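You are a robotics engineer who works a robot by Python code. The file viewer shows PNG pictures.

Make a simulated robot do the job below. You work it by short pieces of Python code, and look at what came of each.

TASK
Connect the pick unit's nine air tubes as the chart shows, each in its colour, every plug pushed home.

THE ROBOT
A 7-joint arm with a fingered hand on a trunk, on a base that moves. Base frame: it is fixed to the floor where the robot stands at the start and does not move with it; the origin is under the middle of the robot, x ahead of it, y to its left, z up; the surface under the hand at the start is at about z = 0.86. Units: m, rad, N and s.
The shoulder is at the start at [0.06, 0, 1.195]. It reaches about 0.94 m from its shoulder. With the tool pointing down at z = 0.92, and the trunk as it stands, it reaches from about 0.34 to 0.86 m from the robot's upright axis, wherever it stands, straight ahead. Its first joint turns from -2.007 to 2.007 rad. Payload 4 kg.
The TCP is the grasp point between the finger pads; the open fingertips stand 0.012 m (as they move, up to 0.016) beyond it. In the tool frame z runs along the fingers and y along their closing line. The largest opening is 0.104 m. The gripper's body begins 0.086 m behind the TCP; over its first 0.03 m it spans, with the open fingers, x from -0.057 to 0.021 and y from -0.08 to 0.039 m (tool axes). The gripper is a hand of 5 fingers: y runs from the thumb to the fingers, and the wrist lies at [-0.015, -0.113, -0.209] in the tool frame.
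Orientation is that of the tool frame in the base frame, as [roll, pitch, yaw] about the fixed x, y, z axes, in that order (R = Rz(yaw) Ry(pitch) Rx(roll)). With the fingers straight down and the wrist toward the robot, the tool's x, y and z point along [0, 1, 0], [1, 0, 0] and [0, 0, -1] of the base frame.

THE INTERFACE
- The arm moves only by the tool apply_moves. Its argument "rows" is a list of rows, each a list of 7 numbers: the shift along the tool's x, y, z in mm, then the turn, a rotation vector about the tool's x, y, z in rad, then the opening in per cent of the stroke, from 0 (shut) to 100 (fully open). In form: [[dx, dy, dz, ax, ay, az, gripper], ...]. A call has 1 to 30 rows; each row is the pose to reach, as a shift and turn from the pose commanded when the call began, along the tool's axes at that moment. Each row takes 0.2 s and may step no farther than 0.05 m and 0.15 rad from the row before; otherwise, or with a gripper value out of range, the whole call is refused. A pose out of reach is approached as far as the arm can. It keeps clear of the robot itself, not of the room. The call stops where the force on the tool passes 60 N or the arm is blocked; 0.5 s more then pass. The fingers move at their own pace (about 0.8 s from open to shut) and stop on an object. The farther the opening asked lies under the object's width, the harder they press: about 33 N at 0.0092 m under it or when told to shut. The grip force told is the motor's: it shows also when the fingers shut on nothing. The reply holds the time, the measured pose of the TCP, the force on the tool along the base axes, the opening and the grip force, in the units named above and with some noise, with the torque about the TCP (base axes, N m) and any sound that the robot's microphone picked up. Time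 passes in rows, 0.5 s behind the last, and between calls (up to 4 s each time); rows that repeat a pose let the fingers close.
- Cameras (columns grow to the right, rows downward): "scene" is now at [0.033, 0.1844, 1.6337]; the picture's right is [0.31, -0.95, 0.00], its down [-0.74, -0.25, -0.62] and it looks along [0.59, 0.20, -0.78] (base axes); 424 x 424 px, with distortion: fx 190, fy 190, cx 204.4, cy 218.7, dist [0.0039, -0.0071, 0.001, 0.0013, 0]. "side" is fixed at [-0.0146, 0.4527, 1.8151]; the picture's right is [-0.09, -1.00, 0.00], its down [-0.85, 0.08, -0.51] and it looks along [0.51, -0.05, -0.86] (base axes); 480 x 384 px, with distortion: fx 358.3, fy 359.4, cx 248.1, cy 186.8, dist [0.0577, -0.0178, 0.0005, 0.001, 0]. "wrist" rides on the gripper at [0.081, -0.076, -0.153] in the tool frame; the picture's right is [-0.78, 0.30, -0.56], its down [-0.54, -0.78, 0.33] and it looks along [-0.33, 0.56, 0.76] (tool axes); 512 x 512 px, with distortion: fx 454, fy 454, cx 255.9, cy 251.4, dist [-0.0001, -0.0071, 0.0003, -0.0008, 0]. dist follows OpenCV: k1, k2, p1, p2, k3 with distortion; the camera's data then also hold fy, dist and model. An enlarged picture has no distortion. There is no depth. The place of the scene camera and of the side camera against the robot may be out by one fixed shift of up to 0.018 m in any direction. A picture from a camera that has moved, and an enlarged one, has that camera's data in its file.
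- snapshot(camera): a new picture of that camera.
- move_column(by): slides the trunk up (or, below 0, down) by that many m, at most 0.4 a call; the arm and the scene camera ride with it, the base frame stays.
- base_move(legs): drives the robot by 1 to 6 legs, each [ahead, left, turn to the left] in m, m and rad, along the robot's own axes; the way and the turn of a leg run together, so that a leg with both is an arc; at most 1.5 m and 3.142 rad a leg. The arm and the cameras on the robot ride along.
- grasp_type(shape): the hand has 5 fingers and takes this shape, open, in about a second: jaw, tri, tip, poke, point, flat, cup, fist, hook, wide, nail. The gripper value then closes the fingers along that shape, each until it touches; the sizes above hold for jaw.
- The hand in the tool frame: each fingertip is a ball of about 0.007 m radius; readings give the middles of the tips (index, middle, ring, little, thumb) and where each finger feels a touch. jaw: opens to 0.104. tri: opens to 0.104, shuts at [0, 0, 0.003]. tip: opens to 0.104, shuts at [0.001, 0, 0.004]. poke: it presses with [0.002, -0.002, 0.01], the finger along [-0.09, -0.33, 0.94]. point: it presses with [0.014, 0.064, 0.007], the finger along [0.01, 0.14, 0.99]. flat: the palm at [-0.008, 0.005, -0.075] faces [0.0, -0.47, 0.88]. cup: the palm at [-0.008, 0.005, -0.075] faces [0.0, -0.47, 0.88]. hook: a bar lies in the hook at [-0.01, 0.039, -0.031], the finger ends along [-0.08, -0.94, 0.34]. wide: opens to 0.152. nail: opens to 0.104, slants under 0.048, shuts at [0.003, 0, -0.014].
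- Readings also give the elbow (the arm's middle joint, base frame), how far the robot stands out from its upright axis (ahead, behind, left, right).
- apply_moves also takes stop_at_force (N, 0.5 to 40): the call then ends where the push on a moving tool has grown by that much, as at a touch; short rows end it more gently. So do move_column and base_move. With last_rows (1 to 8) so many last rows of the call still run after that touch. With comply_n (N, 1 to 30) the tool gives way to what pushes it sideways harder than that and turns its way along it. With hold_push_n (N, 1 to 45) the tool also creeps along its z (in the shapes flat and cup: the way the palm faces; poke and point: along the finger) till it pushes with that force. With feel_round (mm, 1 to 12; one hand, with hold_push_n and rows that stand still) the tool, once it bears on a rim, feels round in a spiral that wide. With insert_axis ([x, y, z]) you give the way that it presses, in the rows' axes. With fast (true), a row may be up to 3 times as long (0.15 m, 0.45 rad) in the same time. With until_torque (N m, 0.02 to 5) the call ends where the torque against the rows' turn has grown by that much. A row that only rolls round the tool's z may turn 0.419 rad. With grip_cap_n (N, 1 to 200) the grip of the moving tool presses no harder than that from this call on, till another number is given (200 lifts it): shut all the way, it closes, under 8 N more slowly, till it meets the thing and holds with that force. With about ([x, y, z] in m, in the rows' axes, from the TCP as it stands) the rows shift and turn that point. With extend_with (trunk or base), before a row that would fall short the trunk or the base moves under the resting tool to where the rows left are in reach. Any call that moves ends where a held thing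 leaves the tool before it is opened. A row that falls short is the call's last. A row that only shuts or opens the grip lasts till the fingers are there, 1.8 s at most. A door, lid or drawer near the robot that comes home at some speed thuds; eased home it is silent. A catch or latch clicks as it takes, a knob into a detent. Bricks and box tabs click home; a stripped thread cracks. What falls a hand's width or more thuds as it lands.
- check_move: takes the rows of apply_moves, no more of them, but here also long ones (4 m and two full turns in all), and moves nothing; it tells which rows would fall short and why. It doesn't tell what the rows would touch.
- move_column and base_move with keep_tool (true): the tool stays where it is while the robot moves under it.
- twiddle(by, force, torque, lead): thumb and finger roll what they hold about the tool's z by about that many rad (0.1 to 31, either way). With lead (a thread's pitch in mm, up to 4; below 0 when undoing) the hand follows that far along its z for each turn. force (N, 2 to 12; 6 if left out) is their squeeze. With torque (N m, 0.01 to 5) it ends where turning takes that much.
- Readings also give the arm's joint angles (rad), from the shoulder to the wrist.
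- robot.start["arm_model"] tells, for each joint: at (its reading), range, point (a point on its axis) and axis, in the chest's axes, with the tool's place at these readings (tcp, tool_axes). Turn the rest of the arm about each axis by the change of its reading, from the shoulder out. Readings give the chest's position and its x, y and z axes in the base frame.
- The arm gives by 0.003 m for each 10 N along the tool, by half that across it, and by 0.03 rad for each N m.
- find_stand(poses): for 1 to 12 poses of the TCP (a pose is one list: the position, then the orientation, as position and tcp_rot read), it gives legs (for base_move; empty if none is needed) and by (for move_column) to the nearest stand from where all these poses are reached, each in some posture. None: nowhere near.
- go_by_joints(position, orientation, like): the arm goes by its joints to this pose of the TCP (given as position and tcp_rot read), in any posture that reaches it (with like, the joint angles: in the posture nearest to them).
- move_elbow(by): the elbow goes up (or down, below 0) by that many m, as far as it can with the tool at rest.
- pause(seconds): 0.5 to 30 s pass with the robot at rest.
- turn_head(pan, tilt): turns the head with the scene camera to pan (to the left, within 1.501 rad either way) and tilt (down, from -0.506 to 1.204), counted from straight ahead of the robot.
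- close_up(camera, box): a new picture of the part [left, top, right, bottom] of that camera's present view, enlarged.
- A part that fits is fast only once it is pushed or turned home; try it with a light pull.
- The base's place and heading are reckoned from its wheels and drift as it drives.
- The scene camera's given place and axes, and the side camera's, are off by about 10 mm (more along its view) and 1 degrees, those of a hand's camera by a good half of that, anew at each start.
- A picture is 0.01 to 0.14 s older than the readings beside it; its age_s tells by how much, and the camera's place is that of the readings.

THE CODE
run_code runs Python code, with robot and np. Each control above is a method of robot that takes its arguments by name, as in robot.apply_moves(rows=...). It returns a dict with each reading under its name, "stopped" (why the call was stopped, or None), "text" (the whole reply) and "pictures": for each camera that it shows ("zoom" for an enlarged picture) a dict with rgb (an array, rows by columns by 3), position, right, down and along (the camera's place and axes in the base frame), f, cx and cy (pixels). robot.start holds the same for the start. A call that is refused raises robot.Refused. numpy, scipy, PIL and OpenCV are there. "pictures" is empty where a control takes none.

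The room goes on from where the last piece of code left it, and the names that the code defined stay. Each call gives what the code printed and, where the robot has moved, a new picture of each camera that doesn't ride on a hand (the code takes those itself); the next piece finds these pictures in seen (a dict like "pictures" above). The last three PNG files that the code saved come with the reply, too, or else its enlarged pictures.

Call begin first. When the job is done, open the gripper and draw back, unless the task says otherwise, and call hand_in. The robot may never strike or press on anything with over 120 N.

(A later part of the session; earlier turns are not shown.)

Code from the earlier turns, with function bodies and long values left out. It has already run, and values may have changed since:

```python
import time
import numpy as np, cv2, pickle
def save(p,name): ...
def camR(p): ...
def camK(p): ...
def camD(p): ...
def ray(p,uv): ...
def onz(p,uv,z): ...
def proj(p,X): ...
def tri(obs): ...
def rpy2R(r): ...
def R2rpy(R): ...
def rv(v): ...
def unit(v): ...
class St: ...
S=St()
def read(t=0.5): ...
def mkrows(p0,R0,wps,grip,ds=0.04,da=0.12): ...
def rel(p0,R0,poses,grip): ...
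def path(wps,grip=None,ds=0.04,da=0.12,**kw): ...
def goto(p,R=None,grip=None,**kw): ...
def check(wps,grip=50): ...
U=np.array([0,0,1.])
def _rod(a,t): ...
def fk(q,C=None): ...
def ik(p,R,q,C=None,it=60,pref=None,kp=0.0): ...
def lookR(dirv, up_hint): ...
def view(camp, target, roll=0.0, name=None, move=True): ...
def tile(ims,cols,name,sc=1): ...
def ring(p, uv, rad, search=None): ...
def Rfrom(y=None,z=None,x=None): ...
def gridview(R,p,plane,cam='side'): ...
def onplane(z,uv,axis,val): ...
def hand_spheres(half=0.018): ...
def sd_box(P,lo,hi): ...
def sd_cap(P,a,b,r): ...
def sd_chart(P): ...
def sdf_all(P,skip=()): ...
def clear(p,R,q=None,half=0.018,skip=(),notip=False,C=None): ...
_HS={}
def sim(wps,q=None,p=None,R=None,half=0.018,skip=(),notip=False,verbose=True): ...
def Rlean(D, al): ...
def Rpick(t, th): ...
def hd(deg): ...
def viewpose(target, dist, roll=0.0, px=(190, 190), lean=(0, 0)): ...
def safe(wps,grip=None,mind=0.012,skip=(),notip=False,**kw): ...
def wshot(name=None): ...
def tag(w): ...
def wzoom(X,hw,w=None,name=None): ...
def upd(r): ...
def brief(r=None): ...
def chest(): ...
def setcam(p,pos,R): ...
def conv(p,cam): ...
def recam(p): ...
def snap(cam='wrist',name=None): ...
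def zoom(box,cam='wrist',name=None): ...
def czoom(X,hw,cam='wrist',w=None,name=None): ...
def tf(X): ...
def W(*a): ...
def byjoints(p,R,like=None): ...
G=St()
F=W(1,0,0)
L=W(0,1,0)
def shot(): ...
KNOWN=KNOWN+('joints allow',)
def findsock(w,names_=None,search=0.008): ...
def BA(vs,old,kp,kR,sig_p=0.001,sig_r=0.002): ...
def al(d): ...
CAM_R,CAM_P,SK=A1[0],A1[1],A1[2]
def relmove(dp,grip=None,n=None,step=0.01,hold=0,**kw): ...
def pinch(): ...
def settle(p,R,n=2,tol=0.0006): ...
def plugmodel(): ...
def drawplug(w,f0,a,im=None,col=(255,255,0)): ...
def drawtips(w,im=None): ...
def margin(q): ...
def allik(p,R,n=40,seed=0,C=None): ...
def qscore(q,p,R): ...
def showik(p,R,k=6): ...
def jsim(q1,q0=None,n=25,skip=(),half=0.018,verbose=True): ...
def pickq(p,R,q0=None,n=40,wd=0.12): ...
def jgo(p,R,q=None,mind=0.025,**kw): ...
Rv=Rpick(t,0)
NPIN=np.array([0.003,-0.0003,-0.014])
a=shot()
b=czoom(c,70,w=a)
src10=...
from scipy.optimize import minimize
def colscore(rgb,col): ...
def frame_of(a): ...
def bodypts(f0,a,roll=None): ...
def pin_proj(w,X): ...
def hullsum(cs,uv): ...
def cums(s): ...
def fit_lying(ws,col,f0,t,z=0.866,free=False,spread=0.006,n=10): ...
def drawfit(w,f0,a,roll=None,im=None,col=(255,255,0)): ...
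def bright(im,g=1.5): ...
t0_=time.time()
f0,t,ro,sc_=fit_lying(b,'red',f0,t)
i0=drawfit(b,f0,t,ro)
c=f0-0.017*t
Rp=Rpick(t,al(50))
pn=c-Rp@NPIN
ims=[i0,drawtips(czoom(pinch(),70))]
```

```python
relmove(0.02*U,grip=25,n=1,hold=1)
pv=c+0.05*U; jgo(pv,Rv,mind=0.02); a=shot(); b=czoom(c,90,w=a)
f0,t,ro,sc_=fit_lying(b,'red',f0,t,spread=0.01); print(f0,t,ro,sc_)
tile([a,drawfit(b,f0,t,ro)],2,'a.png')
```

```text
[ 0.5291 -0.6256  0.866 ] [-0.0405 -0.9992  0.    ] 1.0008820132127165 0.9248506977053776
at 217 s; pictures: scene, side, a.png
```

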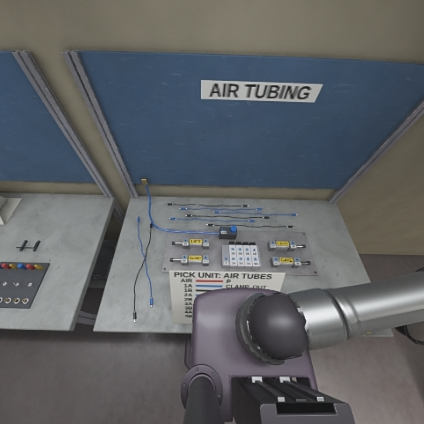

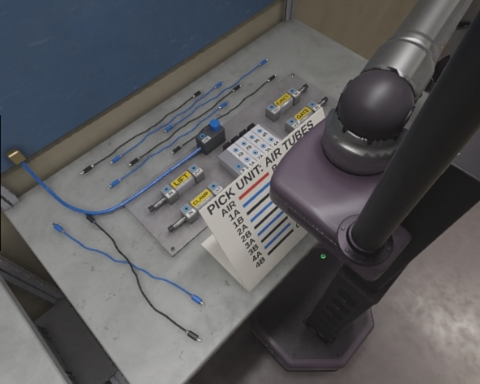

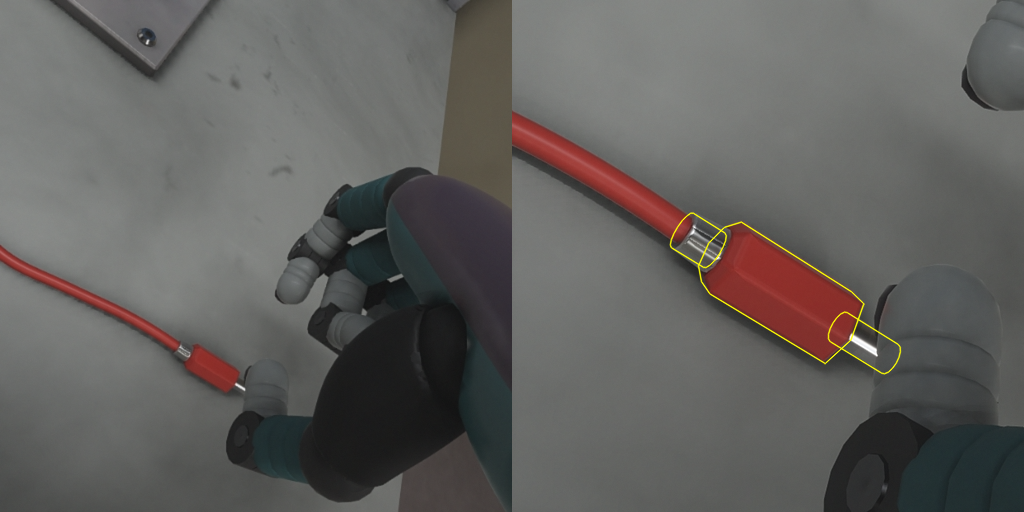

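```python
src11=r'''
def fit_held(w,col,a0,s0=0.015,c0=None,n=6,dbg=False):
    # pose of the held plug in the tool frame: returns f0,a,roll (tool), score
    mid=(S.tips[0]+S.tips[4])/2; c0=mid if c0 is None else c0
    s=colscore(w['rgb'],col); H,Wd=s.shape
    wt=dict(w); setcam(wt,w['tR'].T@(w['position']-w['tp']),w['tR'].T@camR(w))
    occ=np.zeros((H,Wd),np.uint8)
    th=S.tips[4]; sc=wt['f']/np.linalg.norm(th-wt['position'])
    base=th+(np.array([0.0,-0.02,-0.004]) if S.r['shape']=='nail' else np.array([0.003,-0.01,-0.019]))
    u0,u1=pin_proj(wt,np.array([th,base])); cv2.line(occ,tuple(np.round(u0).astype(int)),tuple(np.round(u1).astype(int)),1,int(2*0.0088*sc))
    u0=pin_proj(wt,S.tips[[0]])[0]; cv2.circle(occ,tuple(np.round(u0).astype(int)),int(0.0072*sc),2,-1)
    s=np.where((occ>0)&(s<0),0,s) if col!='black' else np.where(occ==1,0,np.where((occ==2)&(s<0),0,s))
    cs=cums(s); A=sc**2*0.0135*0.027; ph0=np.arctan2(a0[2],-a0[0])
    def un(x):
        ph=ph0+x[0]*0.05; ya=x[1]*0.05; a=np.array([-np.cos(ph)*np.cos(ya),np.sin(ya),np.sin(ph)*np.cos(ya)])
        nrm=np.array([np.sin(ph),0,np.cos(ph)]); c=c0+nrm*x[2]*0.001+np.array([0,x[3]*0.001,0])
        f=c+a*(s0+x[4]*0.001); b,cc=frame_of(a); yv=unit(np.array([0,1,0.])-a*a[1])
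        return f,a,np.arctan2(yv@cc,yv@b)+np.pi/6+x[5]*0.1
    def cost(x): return -hullsum(cs,pin_proj(wt,bodypts(*un(x))))/A+0.004*x[3]**2+0.001*x[1]**2+0.0003*x[2]**2+0.0005*x[5]**2
    rng=np.random.default_rng(0)
    st=sorted([rng.normal(0,1,6)*[5,1,3,1,4,2]*(i>0) for i in range(300)],key=cost)[:n]
    best=min((minimize(cost,x,method='Nelder-Mead',options=dict(initial_simplex=np.vstack([x,x+np.eye(6)*1.5]),xatol=0.02,fatol=1e-4,maxfev=800)) for x in st),key=lambda r:r.fun)
    f,a,ro=un(best.x); x=best.x
    print('held: angle %.1f yaw %.1f out %.1f y %.1f front %.1f roll %.0f score %.2f'%(np.degrees(ph0+x[0]*0.05),np.degrees(x[1]*0.05),x[2],x[3],s0*1000+x[4],np.degrees(x[5]*0.1),-best.fun))
    return f,a,ro,drawfit(wt,f,a,ro,bright(w,1.3))
def aang(d): return np.array([-np.cos(al(d)),0,np.sin(al(d))])
def held(col,ang,hw=70):
    z=czoom(pinch(),hw); f,a,ro,im=fit_held(z,col,aang(ang)); S.hf,S.ha=f,a; S.hz=z
    return im
def down_axis(): return [float(x) for x in S.R.T@-U]
def nailpick(f0,t,s=0.015,th=0,z=0.86,cap=5,lift=0.012):
    c=f0-s*t; c[2]=z+0.008; R=Rpick(t,al(th)); pn=c-R@NPIN
    goto(pn+0.02*U,R,ds=0.02); goto(pn+0.005*U,R); settle(pn+0.005*U,R)
    relmove(-0.010*U,step=0.001,stop_at_force=3)
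    relmove(0*U,grip=0,n=1,hold=7,grip_cap_n=cap,hold_push_n=3,insert_axis=down_axis()); brief()
    relmove(lift*U,step=0.006); brief()
def upd(r):
    if 'position' in r:
        S.r=r; S.p=G.R@np.array(r['position'],float)+G.t; S.R=G.R@rpy2R(r['tcp_rot']); S.q=np.array(r['joint angles']); S.w=r['gripper_width']
        S.f=G.R@np.array(r.get('mean force',r['force']),float); S.tq=G.R@np.array(r['wrist_torque'],float); S.tips=np.array(r['fingertips'])
        ex=[l for l in r['text'].split('\n') if not l.startswith(KNOWN) and l!=r['stopped']]
        if ex: print('>>',' | '.join(ex))
        if r['stopped']: r['stopped']=r['stopped'].split('; the commanded')[0].replace('the force on the tool changed by as much as was asked','touch')
    return r
def brief(r=None):
    r=S.r; tc=r.get('touch'); tc=' '.join('%s%s'%('imrlt'[i],np.round(np.array(x)*1000).astype(int).tolist()) for i,x in enumerate(tc) if x) if tc else ''
    print('t',r['time_s'],'p',S.p,'F',np.round(S.f,1),'w',r['gripper_width'],'gf',r['grip_force'],'tips',np.round(S.tips[[0,4]]*1000,1).ravel().tolist(),tc)
'''
open('lib11.py','w').write(src11); exec(src11)
nailpick(f0,t)
ims=[held('red',0)]
relmove(-0.014*U,step=0.001,stop_at_force=2.5); brief(); ims.append(held('red',0))
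def tiltrows(deg,n,about):
    rows=[[0,0,0,0,float(-al(deg)*i/n),0,0] for i in range(1,n+1)]
    r=upd(robot.apply_moves(rows=rows,about=[float(x) for x in about],hold_push_n=2,insert_axis=down_axis()))
    if r['stopped']: print('STOPPED',r['stopped'])
tiltrows(25,8,(S.tips[0]+S.tips[4])/2); brief(); print(pinch()); ims.append(held('red',20))
tiltrows(25,8,(S.tips[0]+S.tips[4])/2); brief(); print(pinch()); ims.append(held('red',45))
tile(ims,4,'a.png',0.8)
```

```text
STOPPED stopped in row 9: touch
t 225.0 p [ 0.5308 -0.6145  0.8525] F [-0.3 -0.   2.8] w 0.0095 gf 4.9 tips [4.0, 8.9, -14.0, 3.1, -13.7, -14.6] i[4, 7, -12] t[3, -8, -13]
t 225.8 p [ 0.5301 -0.613   0.8623] F [ 0.1  0.2 -0.7] w 0.008 gf 4.7 tips [4.0, 8.9, -14.0, 2.5, -13.8, -15.1] i[4, 5, -12] t[3, -8, -13]
held: angle 12.5 yaw 6.0 out 2.0 y -0.1 front 16.1 roll -20 score 0.57
STOPPED stopped in row 13: touch
t 228.9 p [ 0.5311 -0.6152  0.8548] F [-1.1  0.1  1.5] w 0.0087 gf 5.1 tips [4.0, 8.9, -14.0, 2.4, -12.6, -16.4] i[2, 5, -13] t[3, -8, -14]
held: angle 14.8 yaw 4.6 out 2.6 y -0.4 front 16.7 roll 14 score 0.56
t 231.1 p [ 0.5297 -0.6196  0.8569] F [1.3 0.2 1.5] w 0.0087 gf 4.9 tips [2.8, 10.2, -13.6, 2.4, -12.6, -16.4] i[3, 6, -14] t[2, -8, -13]
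[ 0.5288 -0.6109  0.8694]
held: angle 32.6 yaw 8.7 out 2.7 y -0.1 front 20.8 roll -20 score 0.36
t 233.3 p [ 0.53   -0.6245  0.8611] F [-0.8 -0.3  1. ] w 0.0086 gf 5.1 tips [2.8, 10.2, -13.6, 2.4, -13.1, -15.1] i[2, 5, -13] t[2, -8, -13]
[ 0.529  -0.6118  0.8684]
held: angle 40.7 yaw -10.6 out -1.8 y -0.0 front 7.6 roll 8 score 0.25
at 233 s; pictures: scene, side, a.png
```

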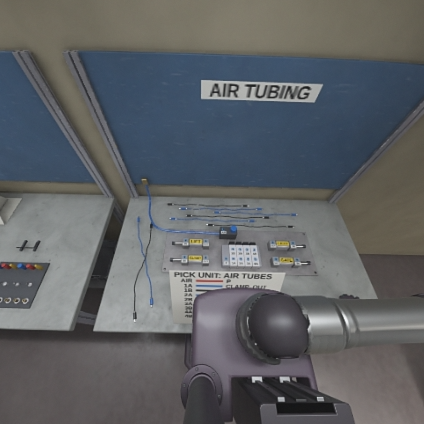

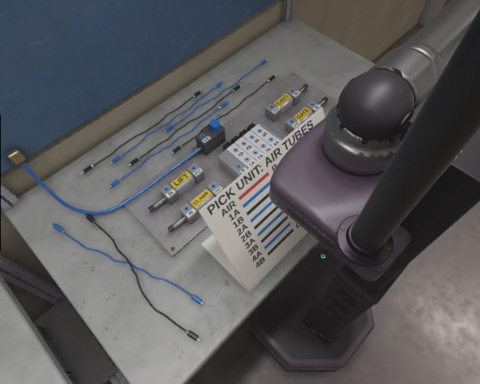

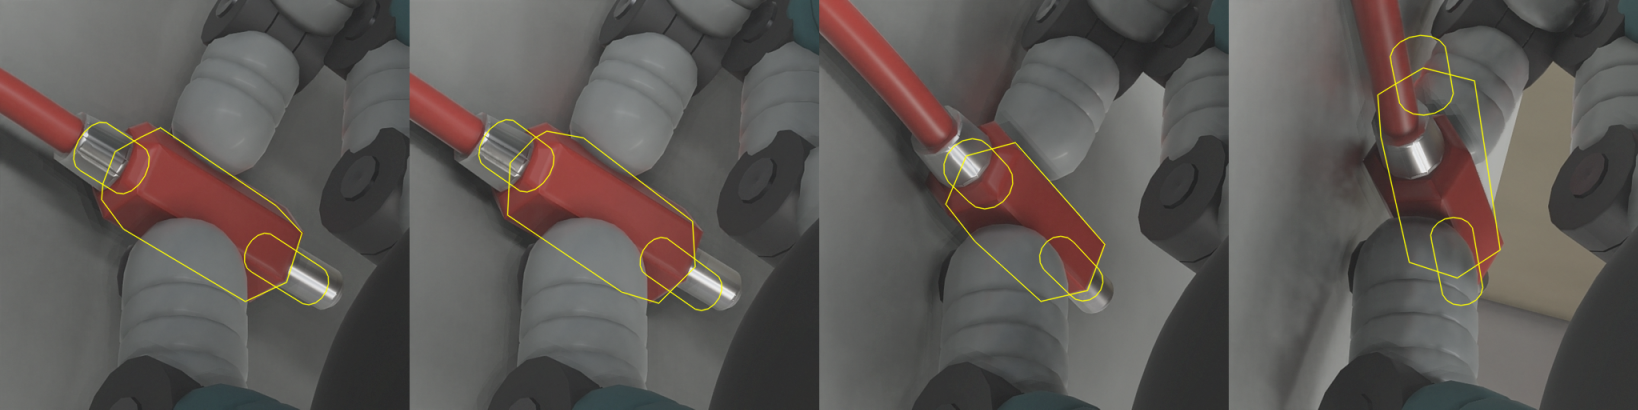

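```python
ims=[];ZS=[]
relmove(0.012*U,step=0.004); brief(); z=czoom(pinch(),70); z['tips']=S.tips.copy(); ZS.append(z)
relmove(0.03*U,step=0.01); read(2); brief(); z=czoom(pinch(),70); z['tips']=S.tips.copy(); ZS.append(z)
tile([bright(z) for z in ZS],2,'a.png')
```

```text
t 234.3 p [ 0.5315 -0.625   0.8739] F [-0.4 -0.  -1. ] w 0.0076 gf 5.5 tips [3.8, 10.2, -14.5, 2.4, -13.1, -15.1] i[2, 6, -13] t[2, -8, -14]
t 237.4 p [ 0.5289 -0.6258  0.9043] F [-0.   0.1 -0.4] w 0.0076 gf 5.6 tips [3.8, 10.2, -14.5, 2.4, -13.1, -15.1] i[3, 5, -13] t[4, -8, -14]
at 237 s; pictures: scene, side, a.png
```

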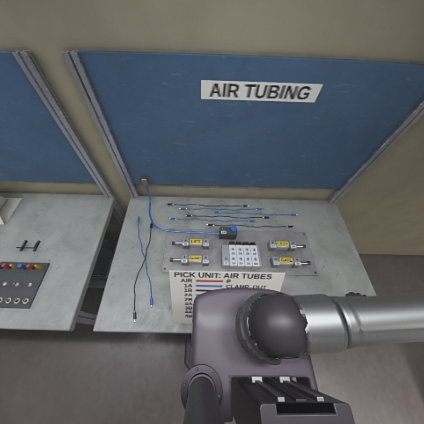

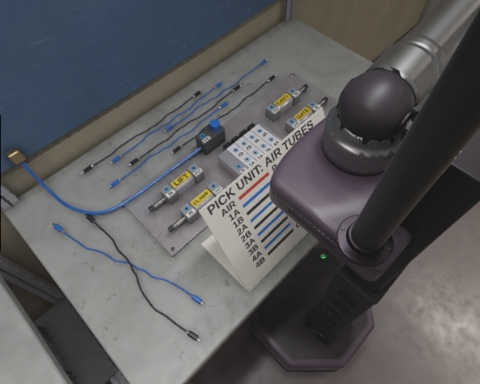

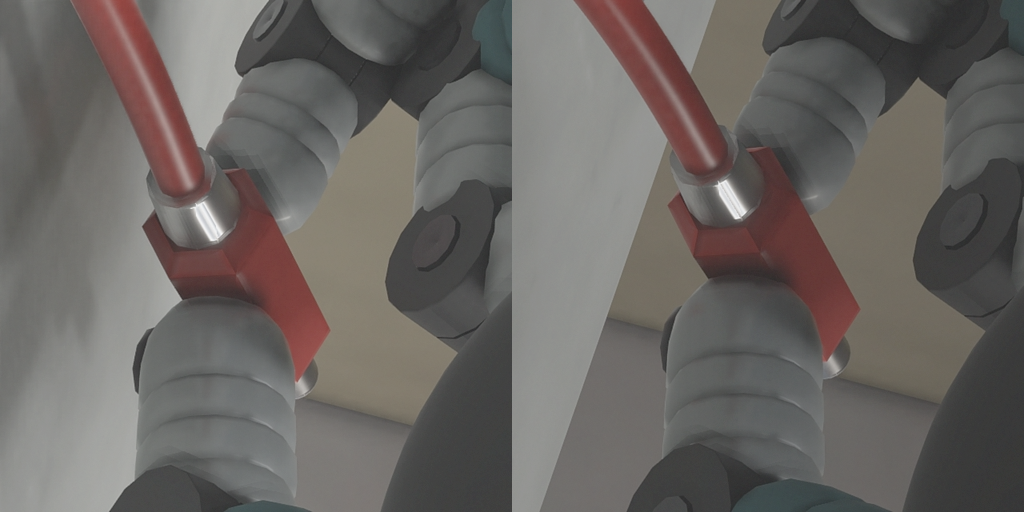

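```python
src12=r'''
def cylpts(p0,p1,r,a):
    b,c=frame_of(a); rg=r*(_CS[:,:1]*b+_CS[:,1:]*c); return np.vstack([p0+rg,p1+rg])
_CS=np.c_[np.cos(np.arange(12)*np.pi/6),np.sin(np.arange(12)*np.pi/6)]
def hullrows(uv,H):
    h=cv2.convexHull(uv.astype(np.float32)).reshape(-1,2).astype(float)
    ys=np.arange(H); a=h; b=np.roll(h,-1,0); dy=b[:,1]-a[:,1]; dy[np.abs(dy)<1e-9]=1e-9
    t=(ys[:,None]-a[:,1])/dy; x=a[:,0]+t*(b[:,0]-a[:,0]); ok=(t>=0)&(t<=1)
    return np.where(ok,x,1e5).min(1),np.where(ok,x,-1e5).max(1)
def rowsum(cs,lo,hi):
    Wd=cs.shape[1]-1; ys=np.nonzero(hi>lo)[0]
    def I(x): x=np.clip(x[ys]+0.5,0,Wd-1e-6); i=x.astype(int); f=x-i; return cs[ys,i]*(1-f)+cs[ys,i+1]*f
    return float((I(hi)-I(lo)).sum())
def isect(A,B): return np.maximum(A[0],B[0]),np.minimum(A[1],B[1])
def plugscore(cs,w,f,a,ro,tube=0.012):
    H=cs.shape[0]
    B=hullrows(pin_proj(w,bodypts(f,a,ro)),H); Fe=hullrows(pin_proj(w,cylpts(f-0.0275*a,f-0.0342*a,0.00335,a)),H); T=hullrows(pin_proj(w,cylpts(f-0.0342*a,f-(0.0342+tube)*a,0.0025,a)),H)
    if (f-w['position'])@a>0:   # seen from behind: tube over ferrule over body
        BF=isect(B,Fe); BT=isect(B,T)
        return rowsum(cs,*B)-rowsum(cs,*BF)+rowsum(cs,*T)-rowsum(cs,*BT)+rowsum(cs,*isect(BF,T))
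    Sp=hullrows(pin_proj(w,cylpts(f,f+0.012*a,0.0029,a)),H)
    return rowsum(cs,*B)-rowsum(cs,*isect(B,Sp))+rowsum(cs,*T)-rowsum(cs,*isect(B,T))
def small(w,k=2):
    o=dict(w); o['rgb']=cv2.resize(w['rgb'],None,fx=1/k,fy=1/k,interpolation=cv2.INTER_AREA); o['f']=w['f']/k; o['fy']=w.get('fy',w['f'])/k; o['cx']=(w['cx']+0.5)/k-0.5; o['cy']=(w['cy']+0.5)/k-0.5; return o
def intool(w):
    wt=dict(w); return setcam(wt,w['tR'].T@(w['position']-w['tp']),w['tR'].T@camR(w))
def fit_held(w,col,a0,s0=0.015,n=5,quiet=False):
    tips=w.get('tips',S.tips); mid=(tips[0]+tips[4])/2; c0=mid+[0,0.0003,0]
    full=intool(w); wt=small(full); s=colscore(wt['rgb'],col); H,Wd=s.shape
    occ=np.zeros((H,Wd),np.uint8); th=tips[4]; sc=wt['f']/np.linalg.norm(th-wt['position'])
    base=th+(np.array([0.0,-0.02,-0.004]) if th[2]<-0.008 else np.array([0.003,-0.01,-0.019]))
    u0,u1=pin_proj(wt,np.array([th,base])); cv2.line(occ,tuple(np.round(u0).astype(int)),tuple(np.round(u1).astype(int)),1,int(2*0.0098*sc))
    s=np.where((occ>0)&(s<0),0,s)
    cs=cums(s); A=sc**2*0.0135*0.027; ph0=np.arctan2(a0[2],-a0[0])
    def un(x):
        ph=ph0+x[0]*0.05; ya=x[1]*0.05; a=np.array([-np.cos(ph)*np.cos(ya),np.sin(ya),np.sin(ph)*np.cos(ya)])
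        nrm=np.array([np.sin(ph),0,np.cos(ph)]); c=c0+nrm*x[2]*0.001+np.array([0,x[3]*0.001,0])
        f=c+a*(s0+x[4]*0.001); b,cc=frame_of(a); yv=unit(np.array([0,1,0.])-a*a[1])
        return f,a,np.arctan2(yv@cc,yv@b)+np.pi/6+x[5]*0.1
    def cost(x): return -plugscore(cs,wt,*un(x))/A+0.003*x[3]**2+0.0005*x[1]**2+0.0002*x[2]**2+0.0003*x[5]**2
    rng=np.random.default_rng(0)
    st=sorted([rng.normal(0,1,6)*[4,1,2.5,0.7,3,1.5]*(i>0) for i in range(250)],key=cost)[:n]
    def opt(x,h=1.5): return minimize(cost,x,method='Nelder-Mead',options=dict(initial_simplex=np.vstack([x,x+np.eye(6)*h]),xatol=0.02,fatol=1e-4,maxfev=600))
    best=min((opt(x) for x in st),key=lambda r:r.fun); best=opt(best.x,0.7)
    f,a,ro=un(best.x); x=best.x
    if not quiet: print('held: angle %.1f yaw %.1f out %.1f y %.1f front %.1f roll %.0f score %.2f tip'%(np.degrees(ph0+x[0]*0.05),np.degrees(x[1]*0.05),x[2],x[3],s0*1000+x[4],np.degrees(x[5]*0.1),-best.fun),np.round((f+0.012*a)*1000,1))
    return f,a,ro,drawfit(full,f,a,ro,bright(w,1.3))
'''
open('lib12.py','w').write(src12); exec(src12)
t0_=time.time()
ims=[fit_held(z,'red',aang(40))[3] for z in ZS]; print(time.time()-t0_)
relmove(-0.035*U,step=0.01)
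relmove(-0.014*U,step=0.001,stop_at_force=2); brief()
relmove(0*U,n=1,hold=4,hold_push_n=2,insert_axis=down_axis(),grip_cap_n=12); brief(); ims.append(held('red',45))
relmove(0.04*U,step=0.008); brief(); ims.append(held('red',45))
tile(ims,4,'a.png',0.8)
```

```text
held: angle 36.6 yaw 0.1 out 1.3 y 0.1 front 18.0 roll -13 score 0.34 tip [-20.2  -1.    4.2]
held: angle 34.5 yaw 0.5 out 1.4 y 0.1 front 17.3 roll -11 score 0.35 tip [-20.2  -0.8   2.9]
2.0362818241119385
STOPPED stopped in row 9: touch
t 241.3 p [ 0.5304 -0.6244  0.8614] F [0.5 0.5 0.4] w 0.0076 gf 5.2 tips [3.8, 10.2, -14.5, 1.5, -12.7, -14.9] i[2, 5, -13] t[3, -8, -14]
t 242.6 p [ 0.5304 -0.6243  0.8614] F [ 0.  -0.5  2.1] w 0.007 gf 12.3 tips [4.6, 8.7, -13.8, 3.4, -12.9, -15.5] i[1, 3, -12] t[2, -8, -11]
held: angle 42.1 yaw -5.1 out -0.4 y 0.0 front 20.4 roll -4 score 0.31 tip [-20.3  -4.7   6.7]
t 244.0 p [ 0.5306 -0.6251  0.9011] F [ 0.3  0.5 -0.6] w 0.0069 gf 12.2 tips [4.6, 8.7, -13.8, 3.3, -14.3, -15.8] i[2, 4, -12] t[2, -8, -11]
held: angle 39.9 yaw -3.1 out 0.1 y 0.2 front 18.5 roll -6 score 0.29 tip [-19.4  -3.9   4.8]
at 244 s; pictures: scene, side, a.png
```

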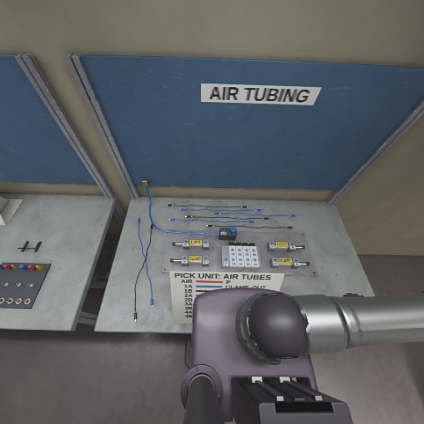

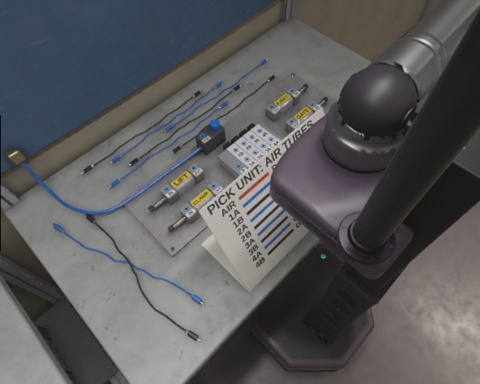

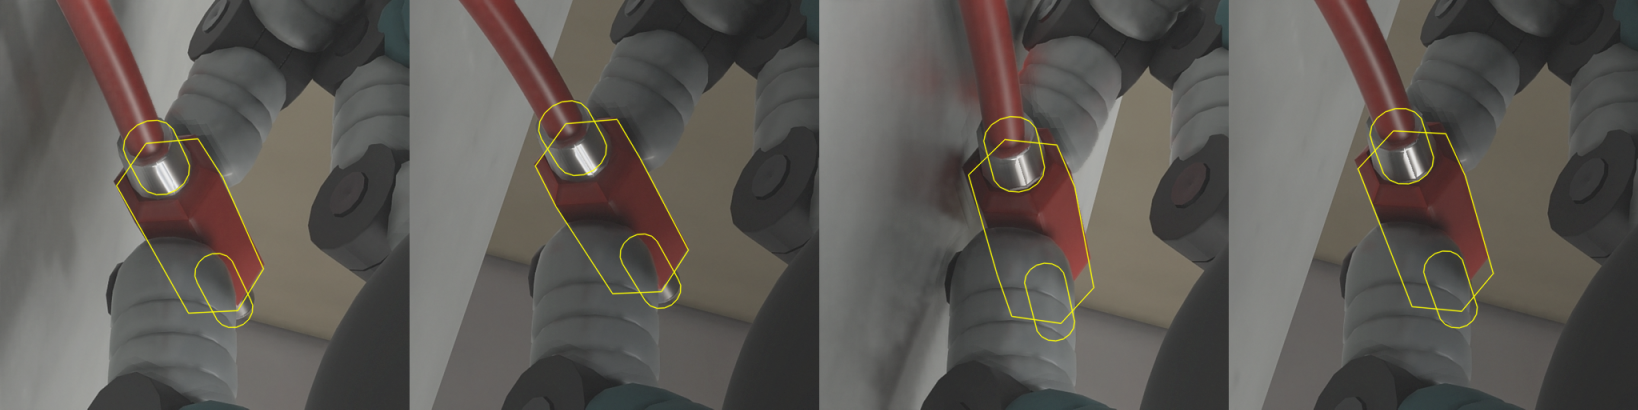

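```python
src13=r'''
def Rins(a,D,extra=0.0):
    # tool orientation that makes the held plug's axis a (tool) point straight down, hand leaning along D
    y=unit(np.array([0,1,0.])-a*a[1]); A=np.array([np.cross(y,a),y,a]).T
    return Rlean(D,-extra)@A.T
def Ppin(c,R): return c-R@NPIN
'''
open('lib13.py','w').write(src13); exec(src13)
_hs_tip=hand_spheres
def hand_spheres(half=0.018):
    Hc,Hr,nm=_hs_tip(half)
    if S.r['shape']=='nail':
        keep=[i for i,n in enumerate(nm) if n not in('tip','idx','thumb')]
        g=half; ch=lambda a,b,ra,rb,n:[(np.array(a)+(np.array(b)-np.array(a))*t,ra+(rb-ra)*t) for t in np.linspace(0,1,n)]
        tip=[(np.array([0.003,g,-0.014]),0.0075),(np.array([0.003,-g,-0.0145]),0.0085)]
        idx=ch((0.004,g+0.013,-0.021),(0.007,g*0.8+0.029,-0.036),0.008,0.009,3)+ch((0.009,g*0.5+0.029,-0.05),(0.012,0.029,-0.08),0.009,0.011,3)
        th=ch((0.003,-g-0.010,-0.016),(0.003,-g-0.021,-0.018),0.0085,0.0095,2)+ch((0.004,-g-0.026,-0.033),(0.005,-g*0.6-0.036,-0.052),0.009,0.011,2)+ch((0.006,-0.04,-0.067),(0.008,-0.028,-0.094),0.014,0.014,3)
        o=tip+idx+th
        return np.vstack([[a for a,b in o],Hc[keep]]),np.r_[[b for a,b in o],Hr[keep]],['tip']*2+['idx']*len(idx)+['thumb']*len(th)+[nm[i] for i in keep]
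    return Hc,Hr,nm
_HS.clear()
a=aang(43)
for dg in (180,-150,-120,90):
    R=Rins(a,hd(dg)); p=Ppin(SK['AIR']+0.017*U,R); q=pickq(p,R,wd=0.02)
    print(dg,None if q is None else (np.round(q,2),clear(p,R,q,half=0.012,notip=True)[:3]))
print(S.q)
```

```text
180 (array([-0.55,  1.45, -0.07,  1.71, -1.82,  0.93, -2.05]), [(-0.0003, 'knob', 'idx'), (0.006, 'airblk', 'knuckle'), (0.0228, 'manif', 'knuckle')])
-150 (array([-0.25,  1.47, -0.01,  1.88,  0.47, -1.17,  1.18]), [(-0.0063, 'knob', 'knuckle'), (0.0009, 'airblk', 'knuckle'), (0.0252, 'solen', 'knuckle')])
-120 (array([ 0.12,  1.46,  0.  ,  1.86, -0.33, -1.16,  0.99]), [(-0.0191, 'knob', 'knuckle'), (-0.0039, 'airblk', 'knuckle'), (0.0321, 'solen', 'knuckle')])
90 (array([-0.34,  1.8 , -0.01,  0.48, -0.36,  1.8 , -2.42]), [(0.0103, 'airblk', 'thumb'), (0.0191, 'carriage', 'upper'), (0.0247, 'hose', 'knuckle')])
[ 1.524  1.522 -0.065  1.511 -0.773 -0.993 -0.958]
at 244 s; pictures: none, as the robot has not moved
```

```python
def scanD(n,a,degs,h=0.017,half=0.012,both=True):
    for dg in degs:
        R=Rins(a,hd(dg)); p=Ppin(SK[n]+h*U,R); o=allik(p,R,24)
        s=''
        for sg in (1,-1):
            oo=[q for q in o if q[5]*sg>0]
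            if oo: q=max(oo,key=lambda q:qscore(q,p,R)); s+=' %s'%np.round(q,2)
        print(n,dg,s,clear(p,R,q if o else None,half=half,notip=True,skip=(n,'carriage'))[:3])
scanD('AIR',a,(165,150,135,120,30,0,-20))
scanD('P',a,(-45,-20,0,30,60,90))
```

```text
AIR 165  [-0.51  1.46  0.01  1.56 -1.49  1.01 -2.23] [-0.36  1.47  0.17  1.56  1.5  -1.16  0.91] [(0.0014, 'knob', 'idx'), (0.0055, 'airblk', 'knuckle'), (0.0209, 'manif', 'knuckle')]
AIR 150  [-0.45  1.49  0.1   1.39 -1.25  1.16 -2.34] [-0.33  1.51  0.24  1.39  1.74 -1.27  0.83] [(0.0033, 'airblk', 'knuckle'), (0.0051, 'knob', 'idx'), (0.0212, 'manif', 'knuckle')]
AIR 135  [-0.39  1.54  0.16  1.2  -1.07  1.32 -2.4 ] [-0.3   1.56  0.3   1.2   1.93 -1.41  0.78] [(0.0025, 'airblk', 'knuckle'), (0.01, 'knob', 'idx'), (0.0259, 'manif', 'knuckle')]
AIR 120  [-0.34  1.61  0.21  0.98 -0.91  1.49 -2.41] [-0.27  1.63  0.35  0.98  2.09 -1.55  0.77] [(0.0053, 'airblk', 'knuckle'), (0.0163, 'knob', 'idx'), (0.0308, 'LIFT', 'knuckle')]
AIR 30  [(-0.0017, 'knob', 'thumb'), (0.0059, 'airblk', 'knuckle'), (0.018, 'wall', 'flange')]
AIR 0  [ 0.13  1.87  0.12  0.33  0.45  1.77 -1.51] [ 0.1   1.87 -0.05  0.33 -2.52 -1.78  1.61] [(-0.0094, 'knob', 'thumb'), (0.0103, 'airblk', 'thumb'), (0.0425, 'hose', 'idx')]
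AIR -20  [ 0.19  1.7  -0.02  0.72  0.78  1.49 -1.52] [ 0.2   1.7  -0.01  0.72 -2.37 -1.49  1.63] [(-0.0087, 'knob', 'thumb'), (0.0096, 'airblk', 'knuckle'), (0.0439, 'hose', 'idx')]
P -45  [ 0.46  1.51  0.03  1.57  1.09  0.99 -2.  ] [ 0.51  1.51  0.08  1.57 -2.12 -0.95  1.17] [(-0.0042, 'manif', 'knuckle'), (0.0108, 'solen', 'knuckle'), (0.0383, 'airblk', 'palm')]
P -20  [ 0.3   1.53  0.01  1.37  0.75  1.15 -1.88] [ 0.29  1.53  0.    1.37 -2.38 -1.16  1.26] [(-0.0042, 'manif', 'knuckle'), (0.0118, 'solen', 'knuckle'), (0.0272, 'airblk', 'palm')]
P 0  [ 0.15  1.57 -0.02  1.23  0.57  1.29 -1.88] [ 0.14  1.57 -0.04  1.23 -2.55 -1.3   1.25] [(-0.0042, 'manif', 'knuckle'), (0.0203, 'solen', 'knuckle'), (0.0228, 'airblk', 'palm')]
P 30  [ 0.01  1.6   0.06  1.1   0.19  1.41 -1.91] [-0.36  1.69 -0.54  1.1  -2.3  -1.59  0.91] [(0.0007, 'manif', 'knuckle'), (0.0197, 'knob', 'flange'), (0.024, 'LIFT', 'palm')]
P 60  [-0.24  1.6  -0.01  1.11 -0.01  1.43 -2.09] [ 0.19  1.76  0.71  1.11  2.35 -1.61  1.47] [(0.0074, 'manif', 'knuckle'), (0.0126, 'CLAMP', 'knuckle'), (0.0304, 'LIFT', 'palm')]
P 90  [-0.48  1.56 -0.07  1.25 -0.21  1.29 -2.25] [-0.13  1.62  0.41  1.25  2.38 -1.46  1.21] [(0.01, 'manif', 'thumb'), (0.0141, 'CLAMP', 'knuckle'), (0.0414, 'solen', 'thumb')]
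at 244 s; pictures: none, as the robot has not moved
```

```python
relmove(0*U,n=1,hold=3,grip_cap_n=18); brief(); ims=[held('red',42)]
R0_=S.R.copy()
wps=[(W(0.60,-0.61,1.0),R0_),(W(0.72,-0.55,1.12),R0_),(W(0.80,-0.48,1.2),R0_)]
sim(wps); safe(wps,ds=0.015); brief(); ims.append(held('red',42)); ims.append(snap())
ims.append(czoom(W(0.8,-0.38,1.05),60,'scene'))
tile(ims,4,'a.png',0.8)
```

```text
t 244.8 p [ 0.5305 -0.625   0.9009] F [ 0.2  0.2 -0. ] w 0.0061 gf 18.1 tips [4.6, 8.7, -13.8, 4.8, -12.9, -14.5] i[1, 4, -11] t[2, -8, -11]
held: angle 41.9 yaw -2.0 out 0.1 y 0.2 front 17.8 roll -4 score 0.29 tip [-17.4  -2.6   5.8]
sim err 0.0000 margin 0.45 q [ 0.82  0.63  0.09  2.06  0.18 -0.58 -1.26] [(0.0525, 'carriage', 'upper'), (0.0536, 'table', 'tip'), (0.1137, 'chart', 'cam'), (0.1273, 'plate', 'idx')]
t 252.9 p [ 0.7989 -0.4805  1.2003] F [ 0.1 -0.1  0.1] w 0.0061 gf 18.1 tips [4.6, 8.7, -13.8, 3.0, -13.3, -15.4] i[0, 4, -10] t[1, -9, -11]
held: angle 38.4 yaw 0.9 out 0.8 y 0.0 front 16.7 roll -5 score 0.39 tip [-18.2  -1.6   3.9]
at 254 s; pictures: scene, side, a.png
```

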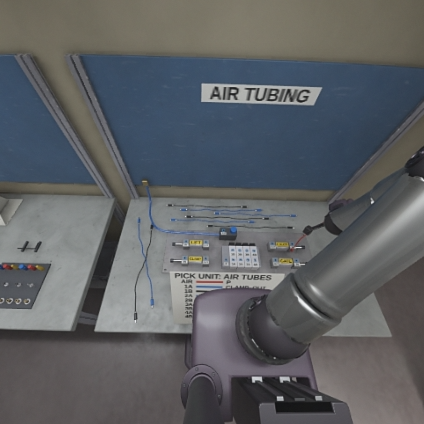

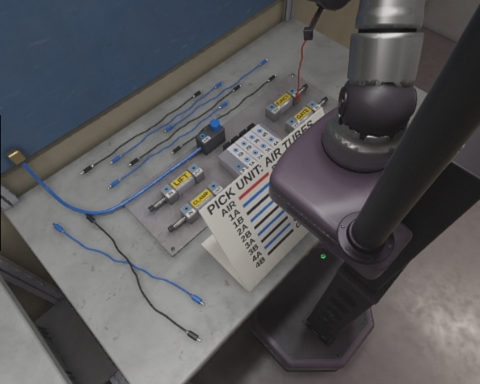

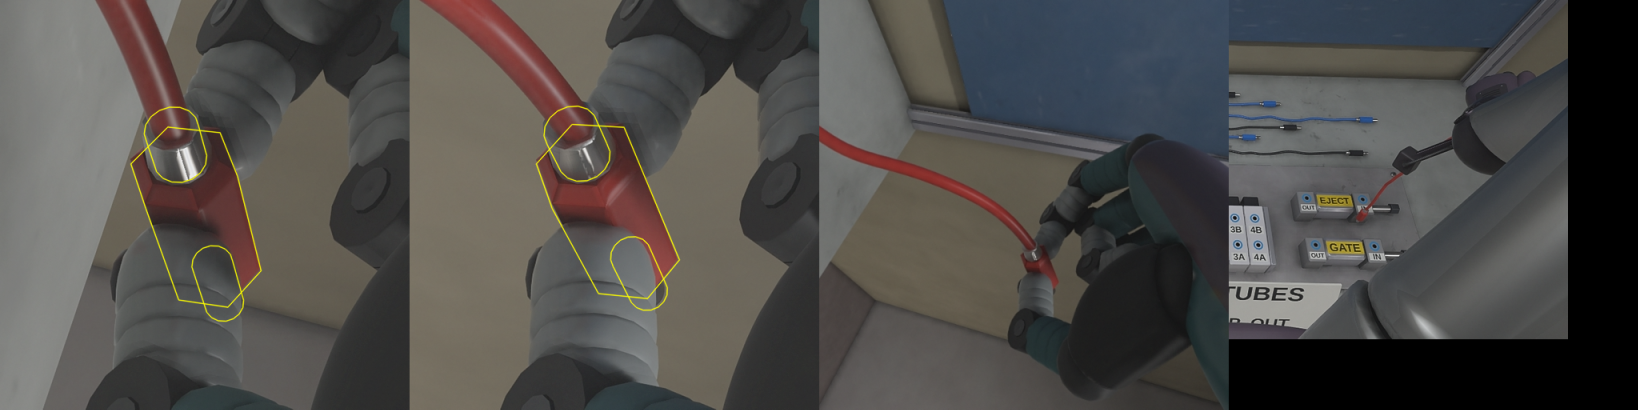

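```python
a=aang(38); Ri=Rins(a,hd(150)); 
safe([(W(0.84,-0.42,1.27),S.R)],ds=0.015)
p=Ppin(W(0.93,-0.06,1.22),Ri)
o=[q for q in allik(p,Ri,40) if q[5]<0]; q=max(o,key=lambda q:qscore(q,p,Ri)-0.1*np.linalg.norm(q-S.q)); print(S.q,q); w,tr=jsim(q); print(tr[::4])
print('cartesian:'); sim([(p,Ri)])
```

```text
[ 0.522  0.429 -0.021  2.066  0.597 -0.431 -1.497] [-0.3616  0.8448  0.1204  1.6813  1.9417 -1.3123  0.5115]
jsim [(0.092, 'carriage', 'upper'), (0.1507, 'wall', 'idx'), (0.2161, 'chart', 'cam'), (0.2409, 'knob', 'knuckle')] min [ 0.8409 -0.4191  1.209 ] max [ 0.9856 -0.0649  1.2697]
[[ 0.8409 -0.4191  1.2697]
 [ 0.9002 -0.3691  1.2652]
 [ 0.9466 -0.3116  1.2593]
 [ 0.976  -0.2502  1.2513]
 [ 0.9856 -0.1875  1.24  ]
 [ 0.973  -0.1254  1.2254]
 [ 0.9378 -0.0649  1.209 ]]
cartesian:
sim err 0.0000 margin 0.49 q [-0.1   0.91  0.48  1.68  1.74 -1.52  0.57] [(0.0886, 'carriage', 'upper'), (0.1889, 'wall', 'thumb'), (0.2225, 'chart', 'cam'), (0.2409, 'knob', 'knuckle')]
at 256 s; pictures: scene, side
```

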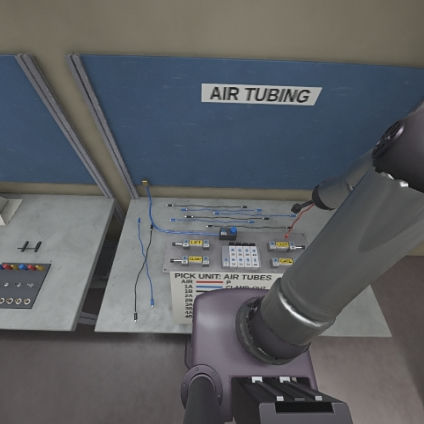

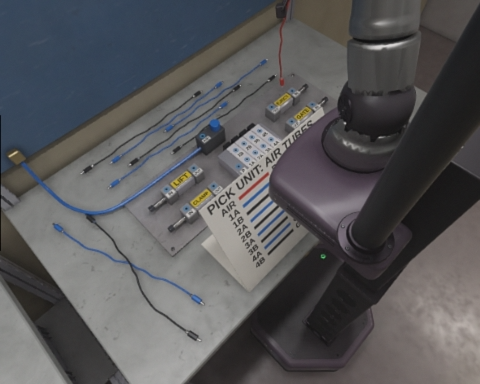

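```python
safe([(p,Ri)],ds=0.015,da=0.06); read(1); brief(); print(S.q)
ims=[held('red',38),snap(),czoom(pinch()-0.05*U,55,'side'),czoom(pinch()-0.05*U,50,'scene')]
tile(ims,4,'a.png',0.8)
```

```text
t 269.3 p [ 0.9396 -0.0667  1.2053] F [-0.   0.3 -0.3] w 0.0056 gf 17.9 tips [4.5, 9.3, -13.2, 4.1, -13.0, -14.9] i[3, 4, -10] t[2, -7, -11]
[-0.086  0.922  0.489  1.676  1.728 -1.525  0.574]
held: angle 30.9 yaw 2.0 out 1.7 y -0.1 front 15.9 roll -9 score 0.46 tip [-18.8  -0.7   1.7]
at 269 s; pictures: scene, side, a.png
```

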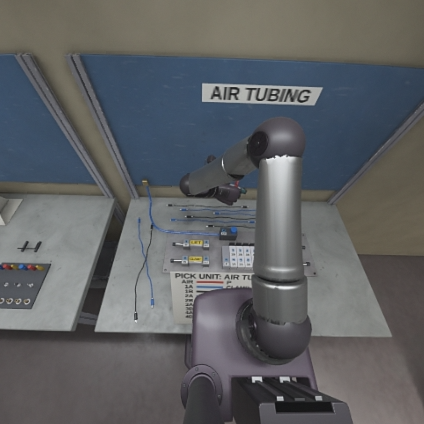

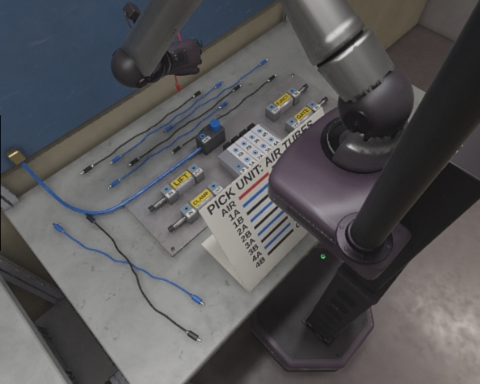

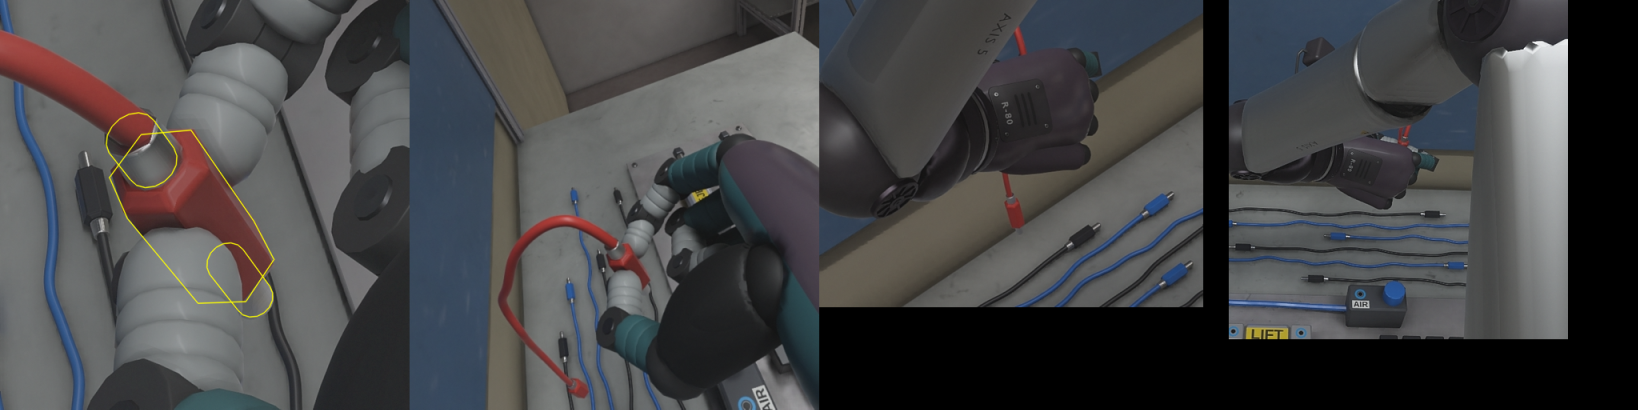

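```python
def tipnow(): return S.p+S.R@(S.hf+0.012*S.ha)
def tilt_now(): 
    a=S.R@S.ha; return np.degrees(np.arctan2(a[:2],-a[2]))
im0=held('red',31)
Ri=Rlean(hd(150),al(50)); tipT=S.hf+0.012*S.ha
p=SK['AIR']+0.02*U-Ri@tipT
print(clear(p-0.026*U,Ri,half=0.012,notip=True)[:3])
wps=[(p+0.1*U+0.02*F,Ri),(p,Ri)]
safe(wps,ds=0.015,mind=0.008); settle(p,Ri); brief()
ims=[im0,held('red',31),snap(),czoom(pinch()-0.02*U,40,'side')]
print(tipnow(),tilt_now())
tile(ims,4,'a.png',0.8)
```

```text
held: angle 30.9 yaw 2.0 out 1.7 y -0.1 front 15.9 roll -9 score 0.46 tip [-18.8  -0.7   1.7]
[(0.004, 'airblk', 'knuckle'), (0.0053, 'knob', 'idx'), (0.0232, 'manif', 'knuckle')]
t 274.3 p [ 0.8927 -0.0456  0.9691] F [ 0.4 -0.3  0.1] w 0.0056 gf 17.5 tips [4.5, 9.3, -13.2, 4.1, -13.0, -14.9] i[3, 4, -11] t[3, -8, -11]
held: angle 31.3 yaw 1.2 out 1.6 y 0.0 front 16.0 roll -9 score 0.45 tip [-18.8  -1.    1.9]
[ 0.884  -0.0395  0.9535] [-8.145   3.1031]
at 274 s; pictures: scene, side, a.png
```

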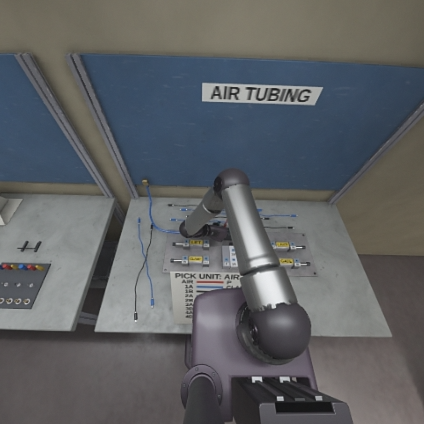

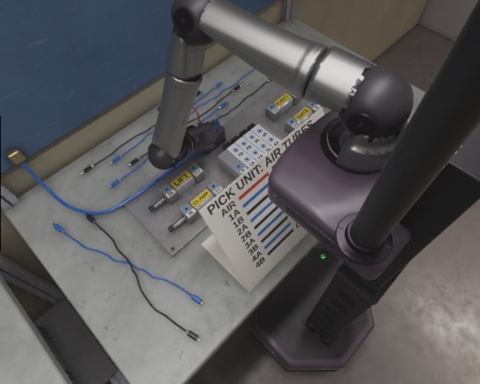

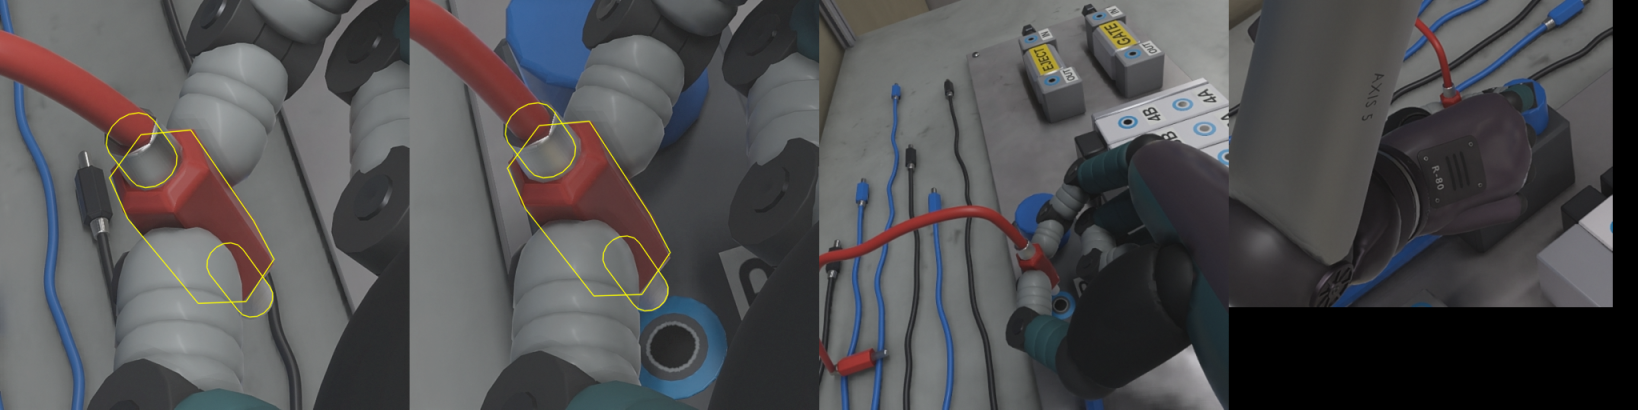

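```python
z=S.hz; print(proj(z,SK['AIR']),onz(z,(328,434),SK['AIR'][2]), z['tp']+z['tR']@(S.hf+0.012*S.ha))
hole=onz(z,(328,434),SK['AIR'][2]); tipc=z['tp']+z['tR']@(S.hf+0.012*S.ha)
d=hole-tipc; print(d)
relmove([d[0],d[1],d[2]+0.004],step=0.005); brief(); ims=[held('red',31)]
r=relmove(-0.012*U,step=0.001,stop_at_force=2.5); read(); brief(); ims.append(held('red',31)); print(tipnow(),tilt_now())
tile(ims,2,'a.png')
```

```text
[[343.3679 437.0104]] [ 0.8863 -0.0405  0.9344] [ 0.8866 -0.041   0.9534]
[-0.0004  0.0005 -0.019 ]
t 275.4 p [ 0.8927 -0.0466  0.9548] F [0.2 0.6 0.6] w 0.0055 gf 17.6 tips [4.5, 9.3, -13.2, 4.1, -13.0, -14.9] i[3, 4, -11] t[3, -8, -11]
held: angle 31.8 yaw 1.6 out 1.7 y 0.0 front 16.0 roll -9 score 0.45 tip [-18.6  -0.8   2.1]
STOPPED stopped in row 9: touch
t 278.2 p [ 0.8918 -0.0485  0.9502] F [-0.1  0.6 -0. ] w 0.0055 gf 18.0 tips [4.5, 9.3, -13.2, 4.1, -13.0, -14.9] i[3, 4, -10] t[1, -8, -11]
held: angle 31.4 yaw 0.2 out 1.9 y 0.1 front 16.2 roll -7 score 0.47 tip [-18.8  -1.4   2.3]
[ 0.8835 -0.0422  0.9343] [-7.568   3.8853]
at 278 s; pictures: scene, side, a.png
```

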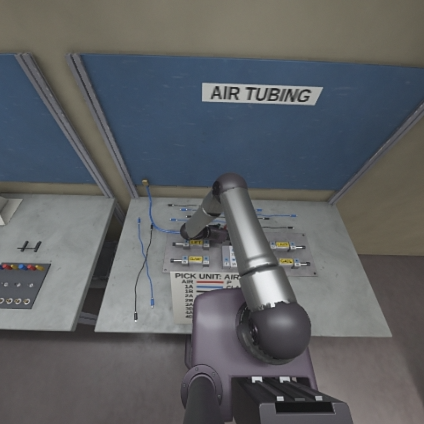

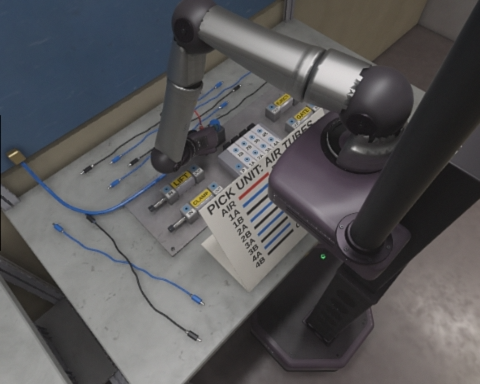

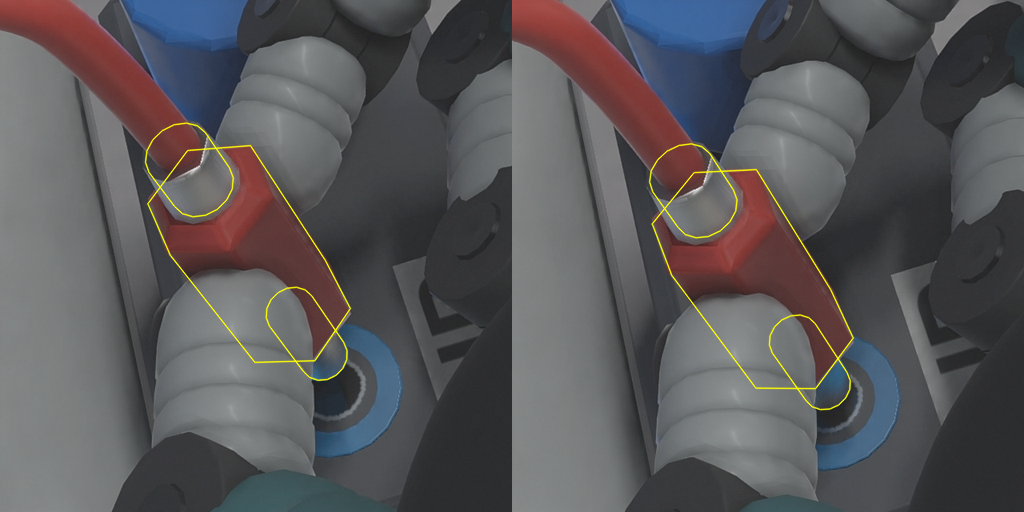

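```python
z=S.hz; hole=onz(z,(828-512,398),SK['AIR'][2]); tipc=z['tp']+z['tR']@(S.hf+0.012*S.ha); print(hole,tipc,proj(z,tipc))
d=hole-onz(z,proj(z,tipc)[0],SK['AIR'][2]); print(d)
relmove(d+0.001*U,n=2); brief(); ims=[held('red',31)]
r=relmove(-0.006*U,step=0.001,stop_at_force=2.5); read(); brief(); ims.append(held('red',31)); print(tipnow(),tilt_now())
tile(ims,2,'a.png')
```

```text
[ 0.8851 -0.0395  0.9344] [ 0.885  -0.0418  0.9329] [[314.1525 386.1896]]
[0.0002 0.0015 0.    ]
t 278.9 p [ 0.894  -0.0459  0.9498] F [-0.2  0.3 -0.8] w 0.0055 gf 18.2 tips [4.5, 9.3, -13.2, 4.1, -13.0, -14.9] i[2, 4, -10] t[3, -8, -11]
held: angle 31.9 yaw 0.2 out 1.7 y -0.1 front 16.1 roll -7 score 0.46 tip [-18.6  -1.5   2.2]
STOPPED stopped in row 6: touch
t 281.1 p [ 0.8918 -0.0459  0.9461] F [-0.1 -0.2 -0.9] w 0.0055 gf 18.0 tips [4.5, 9.3, -13.2, 4.1, -13.0, -14.9] i[4, 4, -10] t[3, -8, -12]
held: angle 32.9 yaw 0.1 out 1.8 y 0.0 front 16.4 roll -6 score 0.45 tip [-18.5  -1.4   2.9]
[ 0.8841 -0.0399  0.93  ] [-6.3017  3.121 ]
at 281 s; pictures: scene, side, a.png
```

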